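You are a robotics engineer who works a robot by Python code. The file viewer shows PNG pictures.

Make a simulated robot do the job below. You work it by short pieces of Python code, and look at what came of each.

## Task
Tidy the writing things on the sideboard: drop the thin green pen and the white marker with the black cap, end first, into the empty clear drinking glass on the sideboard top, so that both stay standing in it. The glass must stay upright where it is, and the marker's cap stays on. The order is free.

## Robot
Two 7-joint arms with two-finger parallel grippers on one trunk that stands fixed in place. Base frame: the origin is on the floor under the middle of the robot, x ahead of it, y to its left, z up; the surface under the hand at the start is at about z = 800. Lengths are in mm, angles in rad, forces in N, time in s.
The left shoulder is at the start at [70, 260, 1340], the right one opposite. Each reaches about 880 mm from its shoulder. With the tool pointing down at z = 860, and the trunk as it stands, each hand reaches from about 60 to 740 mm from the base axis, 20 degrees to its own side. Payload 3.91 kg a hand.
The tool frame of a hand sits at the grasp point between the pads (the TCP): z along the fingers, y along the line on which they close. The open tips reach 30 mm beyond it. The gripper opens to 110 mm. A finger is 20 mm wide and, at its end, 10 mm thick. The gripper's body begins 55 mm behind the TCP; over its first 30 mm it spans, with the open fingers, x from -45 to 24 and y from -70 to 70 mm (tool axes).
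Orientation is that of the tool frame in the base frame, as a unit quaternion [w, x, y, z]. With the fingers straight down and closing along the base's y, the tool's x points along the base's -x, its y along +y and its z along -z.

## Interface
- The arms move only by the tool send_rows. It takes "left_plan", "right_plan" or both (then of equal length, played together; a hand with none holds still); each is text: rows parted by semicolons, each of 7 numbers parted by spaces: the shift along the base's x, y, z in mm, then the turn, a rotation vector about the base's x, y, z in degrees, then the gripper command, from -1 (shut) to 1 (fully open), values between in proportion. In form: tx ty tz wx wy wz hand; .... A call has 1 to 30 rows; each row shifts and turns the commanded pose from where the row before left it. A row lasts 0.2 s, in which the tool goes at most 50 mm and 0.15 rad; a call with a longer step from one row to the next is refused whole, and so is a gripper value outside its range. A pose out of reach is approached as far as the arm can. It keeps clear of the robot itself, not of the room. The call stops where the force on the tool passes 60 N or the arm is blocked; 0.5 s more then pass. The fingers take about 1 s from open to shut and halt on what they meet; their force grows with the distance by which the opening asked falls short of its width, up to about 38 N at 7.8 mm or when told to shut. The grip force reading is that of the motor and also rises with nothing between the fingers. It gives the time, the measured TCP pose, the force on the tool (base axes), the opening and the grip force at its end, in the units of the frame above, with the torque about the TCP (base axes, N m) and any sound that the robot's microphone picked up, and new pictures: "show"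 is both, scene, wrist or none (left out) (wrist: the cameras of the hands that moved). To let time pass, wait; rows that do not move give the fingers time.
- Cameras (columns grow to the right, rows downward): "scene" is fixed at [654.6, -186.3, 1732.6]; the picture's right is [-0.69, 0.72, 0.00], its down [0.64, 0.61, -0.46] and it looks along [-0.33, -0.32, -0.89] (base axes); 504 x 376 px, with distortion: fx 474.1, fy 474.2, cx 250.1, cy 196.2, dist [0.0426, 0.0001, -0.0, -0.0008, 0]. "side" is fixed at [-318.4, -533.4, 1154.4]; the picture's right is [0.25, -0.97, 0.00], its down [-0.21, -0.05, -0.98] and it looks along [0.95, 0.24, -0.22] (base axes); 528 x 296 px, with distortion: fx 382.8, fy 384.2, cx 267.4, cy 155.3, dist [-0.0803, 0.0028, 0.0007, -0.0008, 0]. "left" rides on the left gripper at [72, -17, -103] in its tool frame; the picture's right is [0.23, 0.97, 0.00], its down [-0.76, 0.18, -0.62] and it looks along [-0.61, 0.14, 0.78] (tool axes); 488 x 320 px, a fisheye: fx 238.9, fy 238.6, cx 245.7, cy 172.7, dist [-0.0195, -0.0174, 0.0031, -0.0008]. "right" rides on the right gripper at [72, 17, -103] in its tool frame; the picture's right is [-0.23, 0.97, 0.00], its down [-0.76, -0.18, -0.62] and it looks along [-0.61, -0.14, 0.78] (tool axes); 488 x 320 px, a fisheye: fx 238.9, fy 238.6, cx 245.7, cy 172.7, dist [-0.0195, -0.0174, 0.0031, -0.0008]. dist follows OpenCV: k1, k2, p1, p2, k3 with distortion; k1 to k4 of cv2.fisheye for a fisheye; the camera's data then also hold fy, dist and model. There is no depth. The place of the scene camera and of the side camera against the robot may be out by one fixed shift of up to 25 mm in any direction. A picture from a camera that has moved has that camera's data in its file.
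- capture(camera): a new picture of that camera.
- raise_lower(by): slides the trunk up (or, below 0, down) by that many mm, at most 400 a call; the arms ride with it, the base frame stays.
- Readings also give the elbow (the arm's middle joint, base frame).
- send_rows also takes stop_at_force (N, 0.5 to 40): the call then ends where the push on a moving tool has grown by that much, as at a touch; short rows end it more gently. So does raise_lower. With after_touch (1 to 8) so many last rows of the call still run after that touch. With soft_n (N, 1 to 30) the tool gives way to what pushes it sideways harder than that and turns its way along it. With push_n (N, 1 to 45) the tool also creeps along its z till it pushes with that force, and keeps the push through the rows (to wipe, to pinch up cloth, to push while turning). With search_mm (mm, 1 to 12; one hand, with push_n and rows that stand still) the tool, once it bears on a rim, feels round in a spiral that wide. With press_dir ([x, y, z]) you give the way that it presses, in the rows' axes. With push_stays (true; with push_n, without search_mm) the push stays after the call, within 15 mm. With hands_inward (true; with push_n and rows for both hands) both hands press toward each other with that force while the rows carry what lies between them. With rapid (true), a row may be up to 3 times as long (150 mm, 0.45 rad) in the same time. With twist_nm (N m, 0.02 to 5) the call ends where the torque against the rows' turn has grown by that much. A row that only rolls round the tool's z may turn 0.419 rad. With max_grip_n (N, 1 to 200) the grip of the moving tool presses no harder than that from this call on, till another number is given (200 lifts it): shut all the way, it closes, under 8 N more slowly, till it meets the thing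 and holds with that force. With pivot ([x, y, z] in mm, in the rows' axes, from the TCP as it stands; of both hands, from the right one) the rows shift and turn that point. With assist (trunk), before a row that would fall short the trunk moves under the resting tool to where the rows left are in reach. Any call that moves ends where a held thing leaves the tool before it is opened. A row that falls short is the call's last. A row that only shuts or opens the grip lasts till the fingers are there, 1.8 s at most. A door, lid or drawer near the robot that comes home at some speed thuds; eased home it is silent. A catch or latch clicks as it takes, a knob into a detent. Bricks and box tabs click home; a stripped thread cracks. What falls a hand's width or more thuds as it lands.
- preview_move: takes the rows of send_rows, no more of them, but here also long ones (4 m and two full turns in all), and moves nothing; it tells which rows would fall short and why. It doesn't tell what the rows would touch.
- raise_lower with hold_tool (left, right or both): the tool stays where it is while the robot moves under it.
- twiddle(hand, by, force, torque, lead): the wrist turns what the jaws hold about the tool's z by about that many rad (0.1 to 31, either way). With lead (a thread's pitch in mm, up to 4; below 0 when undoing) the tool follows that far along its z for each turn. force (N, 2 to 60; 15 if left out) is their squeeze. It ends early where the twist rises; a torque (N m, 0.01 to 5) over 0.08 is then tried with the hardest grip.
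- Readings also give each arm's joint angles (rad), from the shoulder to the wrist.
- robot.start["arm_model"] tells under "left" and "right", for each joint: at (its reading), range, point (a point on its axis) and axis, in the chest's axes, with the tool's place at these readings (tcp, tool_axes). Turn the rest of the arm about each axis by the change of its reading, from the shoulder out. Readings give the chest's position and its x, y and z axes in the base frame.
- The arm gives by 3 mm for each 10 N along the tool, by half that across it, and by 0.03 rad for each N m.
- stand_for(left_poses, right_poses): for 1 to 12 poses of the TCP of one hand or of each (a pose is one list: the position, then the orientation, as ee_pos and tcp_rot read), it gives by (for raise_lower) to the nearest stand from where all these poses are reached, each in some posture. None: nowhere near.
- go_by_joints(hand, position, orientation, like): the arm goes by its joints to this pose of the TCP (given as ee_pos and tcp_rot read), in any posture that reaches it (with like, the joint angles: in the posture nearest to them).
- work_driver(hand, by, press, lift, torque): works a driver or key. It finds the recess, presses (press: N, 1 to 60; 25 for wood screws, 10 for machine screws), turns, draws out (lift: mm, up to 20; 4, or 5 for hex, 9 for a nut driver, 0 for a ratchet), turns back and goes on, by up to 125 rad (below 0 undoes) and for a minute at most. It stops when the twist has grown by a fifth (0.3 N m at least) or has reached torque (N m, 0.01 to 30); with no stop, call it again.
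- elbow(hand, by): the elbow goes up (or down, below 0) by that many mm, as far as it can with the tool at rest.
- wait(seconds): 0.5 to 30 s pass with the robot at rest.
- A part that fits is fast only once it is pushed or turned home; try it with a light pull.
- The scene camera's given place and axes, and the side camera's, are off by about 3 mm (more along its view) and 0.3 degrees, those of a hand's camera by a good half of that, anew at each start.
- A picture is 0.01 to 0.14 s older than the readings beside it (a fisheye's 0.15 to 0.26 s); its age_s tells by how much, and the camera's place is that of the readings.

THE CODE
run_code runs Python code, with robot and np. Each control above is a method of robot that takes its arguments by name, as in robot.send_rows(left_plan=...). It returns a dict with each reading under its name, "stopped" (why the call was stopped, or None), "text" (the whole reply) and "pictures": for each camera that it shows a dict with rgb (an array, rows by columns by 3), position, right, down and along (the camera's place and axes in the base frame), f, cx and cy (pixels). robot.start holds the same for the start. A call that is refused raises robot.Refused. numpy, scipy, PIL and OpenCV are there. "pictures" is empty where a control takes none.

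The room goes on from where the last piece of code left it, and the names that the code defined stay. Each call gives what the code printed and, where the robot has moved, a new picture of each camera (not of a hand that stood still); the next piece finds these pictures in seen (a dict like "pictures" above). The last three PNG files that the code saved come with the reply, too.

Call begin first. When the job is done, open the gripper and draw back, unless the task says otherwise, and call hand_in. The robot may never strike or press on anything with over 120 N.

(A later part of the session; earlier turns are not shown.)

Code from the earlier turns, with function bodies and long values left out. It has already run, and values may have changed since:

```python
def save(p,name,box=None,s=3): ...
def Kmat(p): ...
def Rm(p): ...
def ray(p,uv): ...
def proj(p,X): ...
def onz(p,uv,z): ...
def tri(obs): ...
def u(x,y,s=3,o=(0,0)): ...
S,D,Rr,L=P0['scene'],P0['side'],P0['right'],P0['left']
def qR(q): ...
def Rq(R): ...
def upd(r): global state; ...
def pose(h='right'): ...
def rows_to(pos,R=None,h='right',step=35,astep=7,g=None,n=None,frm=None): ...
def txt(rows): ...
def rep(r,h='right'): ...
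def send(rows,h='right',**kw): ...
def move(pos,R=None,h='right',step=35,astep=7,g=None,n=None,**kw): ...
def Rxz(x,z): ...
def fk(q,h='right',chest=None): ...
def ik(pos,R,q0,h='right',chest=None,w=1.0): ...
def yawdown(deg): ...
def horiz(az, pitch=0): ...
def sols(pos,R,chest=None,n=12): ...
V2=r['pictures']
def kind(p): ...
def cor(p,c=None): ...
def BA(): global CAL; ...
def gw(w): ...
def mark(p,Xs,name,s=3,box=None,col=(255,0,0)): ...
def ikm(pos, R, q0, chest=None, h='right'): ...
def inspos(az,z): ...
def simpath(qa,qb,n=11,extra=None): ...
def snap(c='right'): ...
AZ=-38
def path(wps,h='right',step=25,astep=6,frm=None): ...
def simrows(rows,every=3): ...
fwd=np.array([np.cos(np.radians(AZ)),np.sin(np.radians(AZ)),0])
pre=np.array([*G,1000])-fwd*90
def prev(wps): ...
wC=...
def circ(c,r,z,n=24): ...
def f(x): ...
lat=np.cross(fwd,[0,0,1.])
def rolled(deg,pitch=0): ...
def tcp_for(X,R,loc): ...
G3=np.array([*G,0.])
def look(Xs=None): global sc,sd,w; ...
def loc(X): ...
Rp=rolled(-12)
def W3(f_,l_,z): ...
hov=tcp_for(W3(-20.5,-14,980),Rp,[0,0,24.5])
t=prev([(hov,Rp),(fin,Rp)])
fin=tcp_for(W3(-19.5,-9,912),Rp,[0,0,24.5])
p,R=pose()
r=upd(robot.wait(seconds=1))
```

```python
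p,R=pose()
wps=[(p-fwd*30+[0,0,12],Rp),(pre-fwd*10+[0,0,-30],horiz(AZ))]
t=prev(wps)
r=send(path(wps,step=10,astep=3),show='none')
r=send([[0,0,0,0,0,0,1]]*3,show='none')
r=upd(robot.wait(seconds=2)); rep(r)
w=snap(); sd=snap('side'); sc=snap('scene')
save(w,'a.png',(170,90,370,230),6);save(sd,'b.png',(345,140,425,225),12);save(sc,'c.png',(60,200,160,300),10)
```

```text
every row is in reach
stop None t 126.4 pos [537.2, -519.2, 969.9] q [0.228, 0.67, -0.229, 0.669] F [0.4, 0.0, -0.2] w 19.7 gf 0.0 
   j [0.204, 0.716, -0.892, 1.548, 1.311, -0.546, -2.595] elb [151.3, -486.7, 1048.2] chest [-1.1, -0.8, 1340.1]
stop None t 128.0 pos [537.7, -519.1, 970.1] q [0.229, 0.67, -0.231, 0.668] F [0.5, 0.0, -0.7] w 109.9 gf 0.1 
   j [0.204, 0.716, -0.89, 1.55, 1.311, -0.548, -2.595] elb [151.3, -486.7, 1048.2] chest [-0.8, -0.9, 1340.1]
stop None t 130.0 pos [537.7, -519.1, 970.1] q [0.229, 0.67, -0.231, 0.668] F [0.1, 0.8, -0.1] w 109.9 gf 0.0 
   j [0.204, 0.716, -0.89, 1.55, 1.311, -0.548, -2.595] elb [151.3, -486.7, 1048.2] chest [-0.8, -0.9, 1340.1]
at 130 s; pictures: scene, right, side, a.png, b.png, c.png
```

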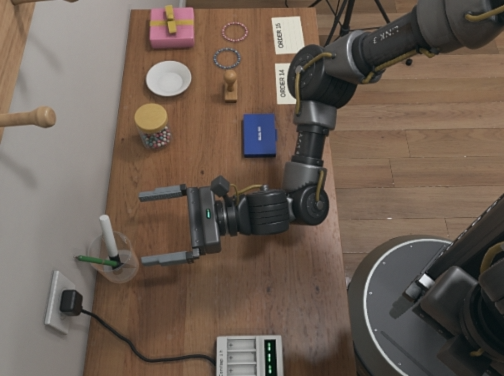

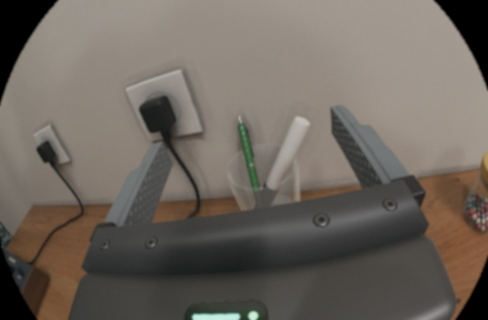

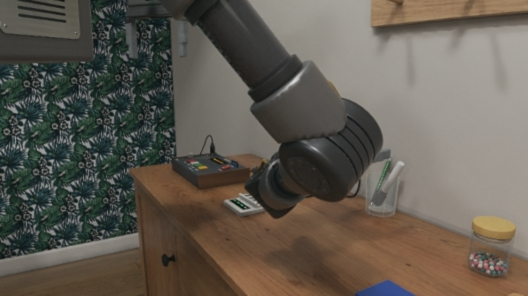

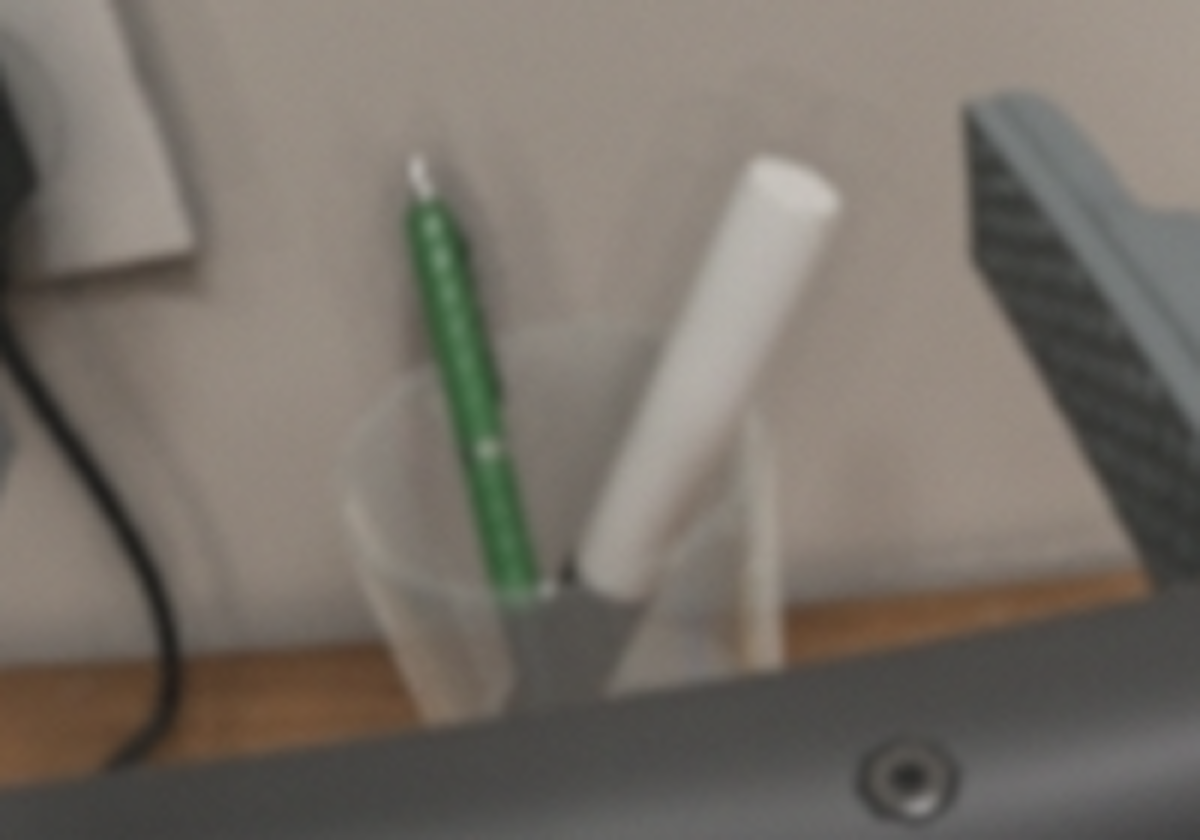

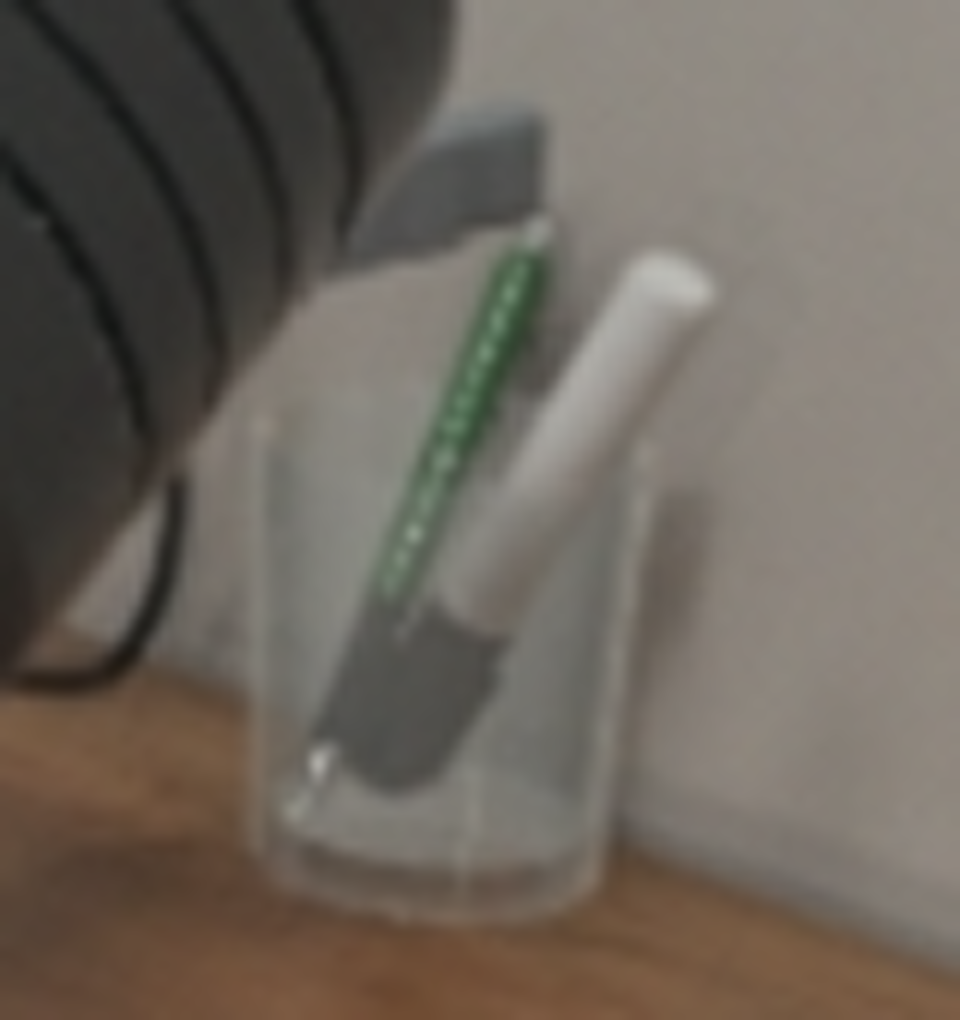

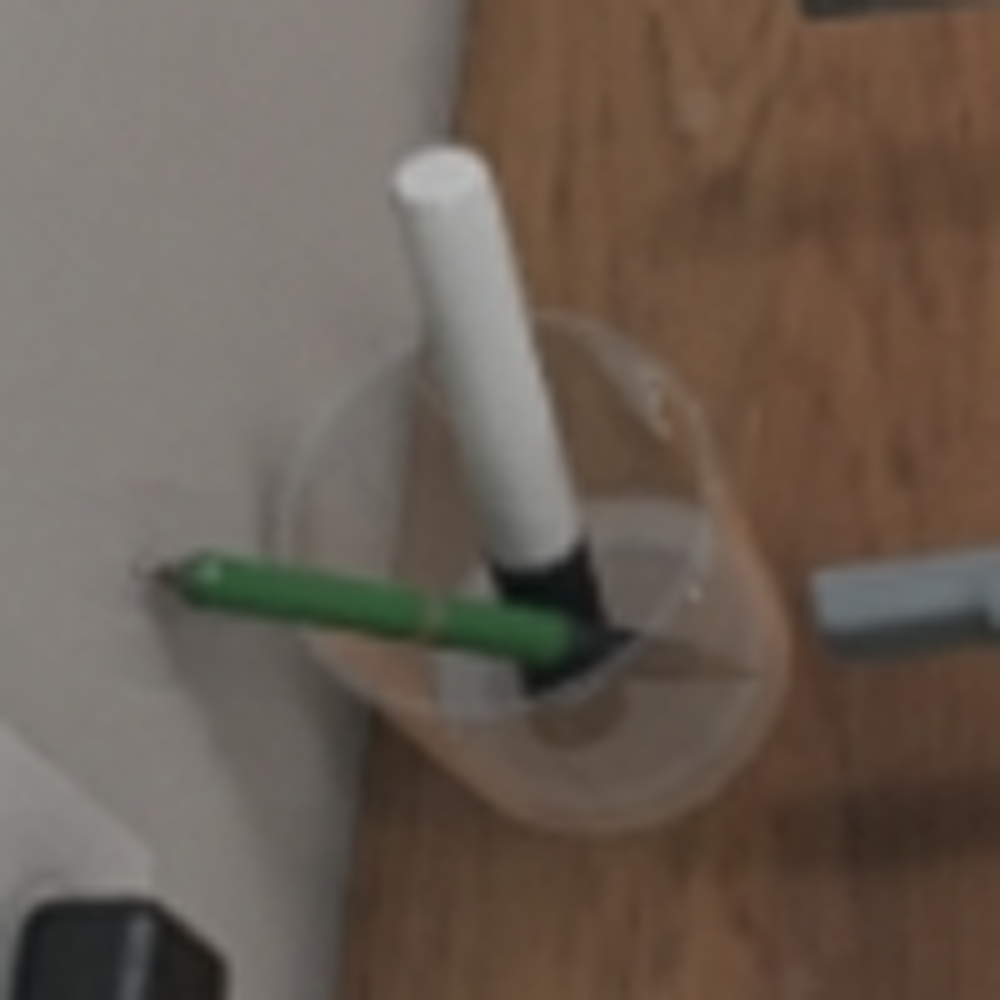

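```python
T_,e=tri([(cor(sc),u(140,570,10,(60,200))),(cor(sd),u(540,220,12,(345,140))),(cor(w),u(415,160,6,(170,90)))]); print(loc(T_),e,(T_[0]-T_[1])/2**.5)
B_,e=tri([(cor(sc),u(755,676,10,(60,200))),(cor(sd),u(290,820,12,(345,140)))]); print(loc(B_),e)
v=T_-B_; print(np.linalg.norm(v),np.degrees(np.arccos(v[2]/np.linalg.norm(v))))
sdA,scA=sd,sc
wps=[wC[3],wC[2],([440,-390,1040],yawdown(180))]
t=prev(wps)
if 'every row' in t: r=send(path(wps,astep=5.5),show='none')
r=upd(robot.wait(seconds=8)); rep(r)
sd=snap('side'); sc=snap('scene')
save(np.concatenate([x['rgb'][140:225,345:425] for x in (D,sdA,sd)],1),'a.png',s=6)
save(np.concatenate([x['rgb'] for x in (V2['scene'],sc)],1),'b.png',s=2)
```

```text
[ 51.92 -17.29 929.01] [array([0.6, 0.8]), array([ 0.9, -1.2]), array([0.3, 2. ])] 896.5428126923097
[-30.41 -11.36 814.76] [array([0.7, 0.6]), array([ 0.7, -0.2])]
140.94620139488225 35.85049230026578
every row is in reach
stop None t 135.1 pos [440.6, -389.5, 1041.1] q [-0.003, 1.0, 0.0, 0.002] F [0.2, -0.7, 1.2] w 109.9 gf 0.0 
   j [1.532, 1.03, -1.667, 2.012, -1.456, -0.073, -0.592] elb [291.6, -567.5, 1338.4] chest [1.4, -1.3, 1346.7]
stop None t 143.1 pos [440.1, -389.4, 1040.9] q [-0.001, 1.0, -0.001, 0.002] F [0.2, 1.3, 0.0] w 109.9 gf 0.0 
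   j [1.531, 1.03, -1.667, 2.014, -1.457, -0.077, -0.59] elb [289.9, -566.3, 1336.5] chest [1.0, -1.1, 1346.3]
at 143 s; pictures: scene, right, side, a.png
```

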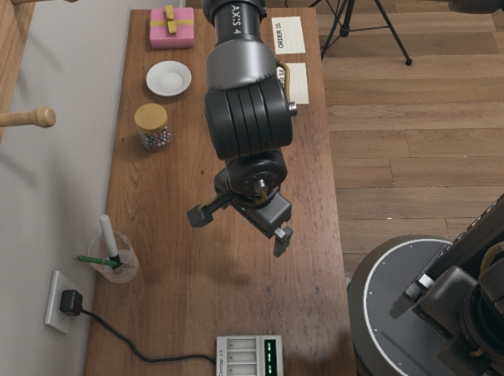

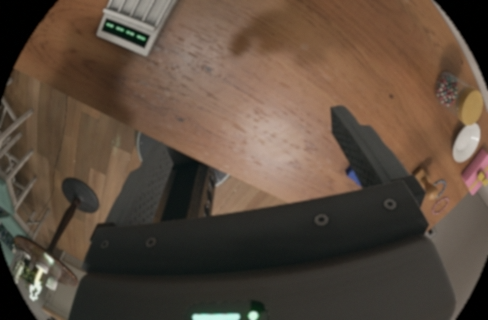

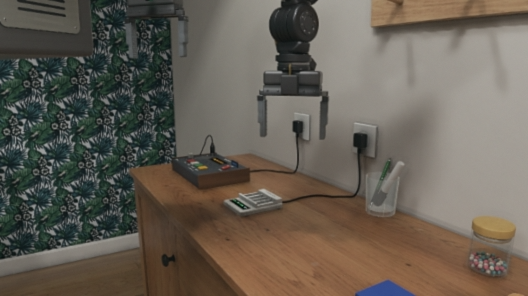

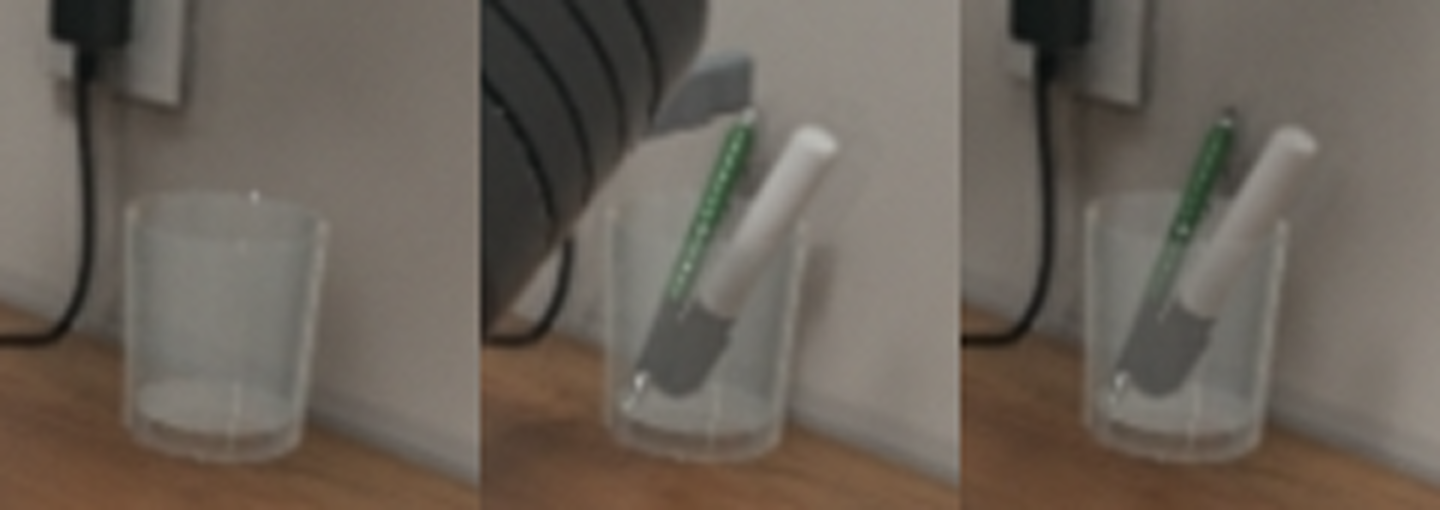

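Request:
hand_in()

```text
Handed in.
```

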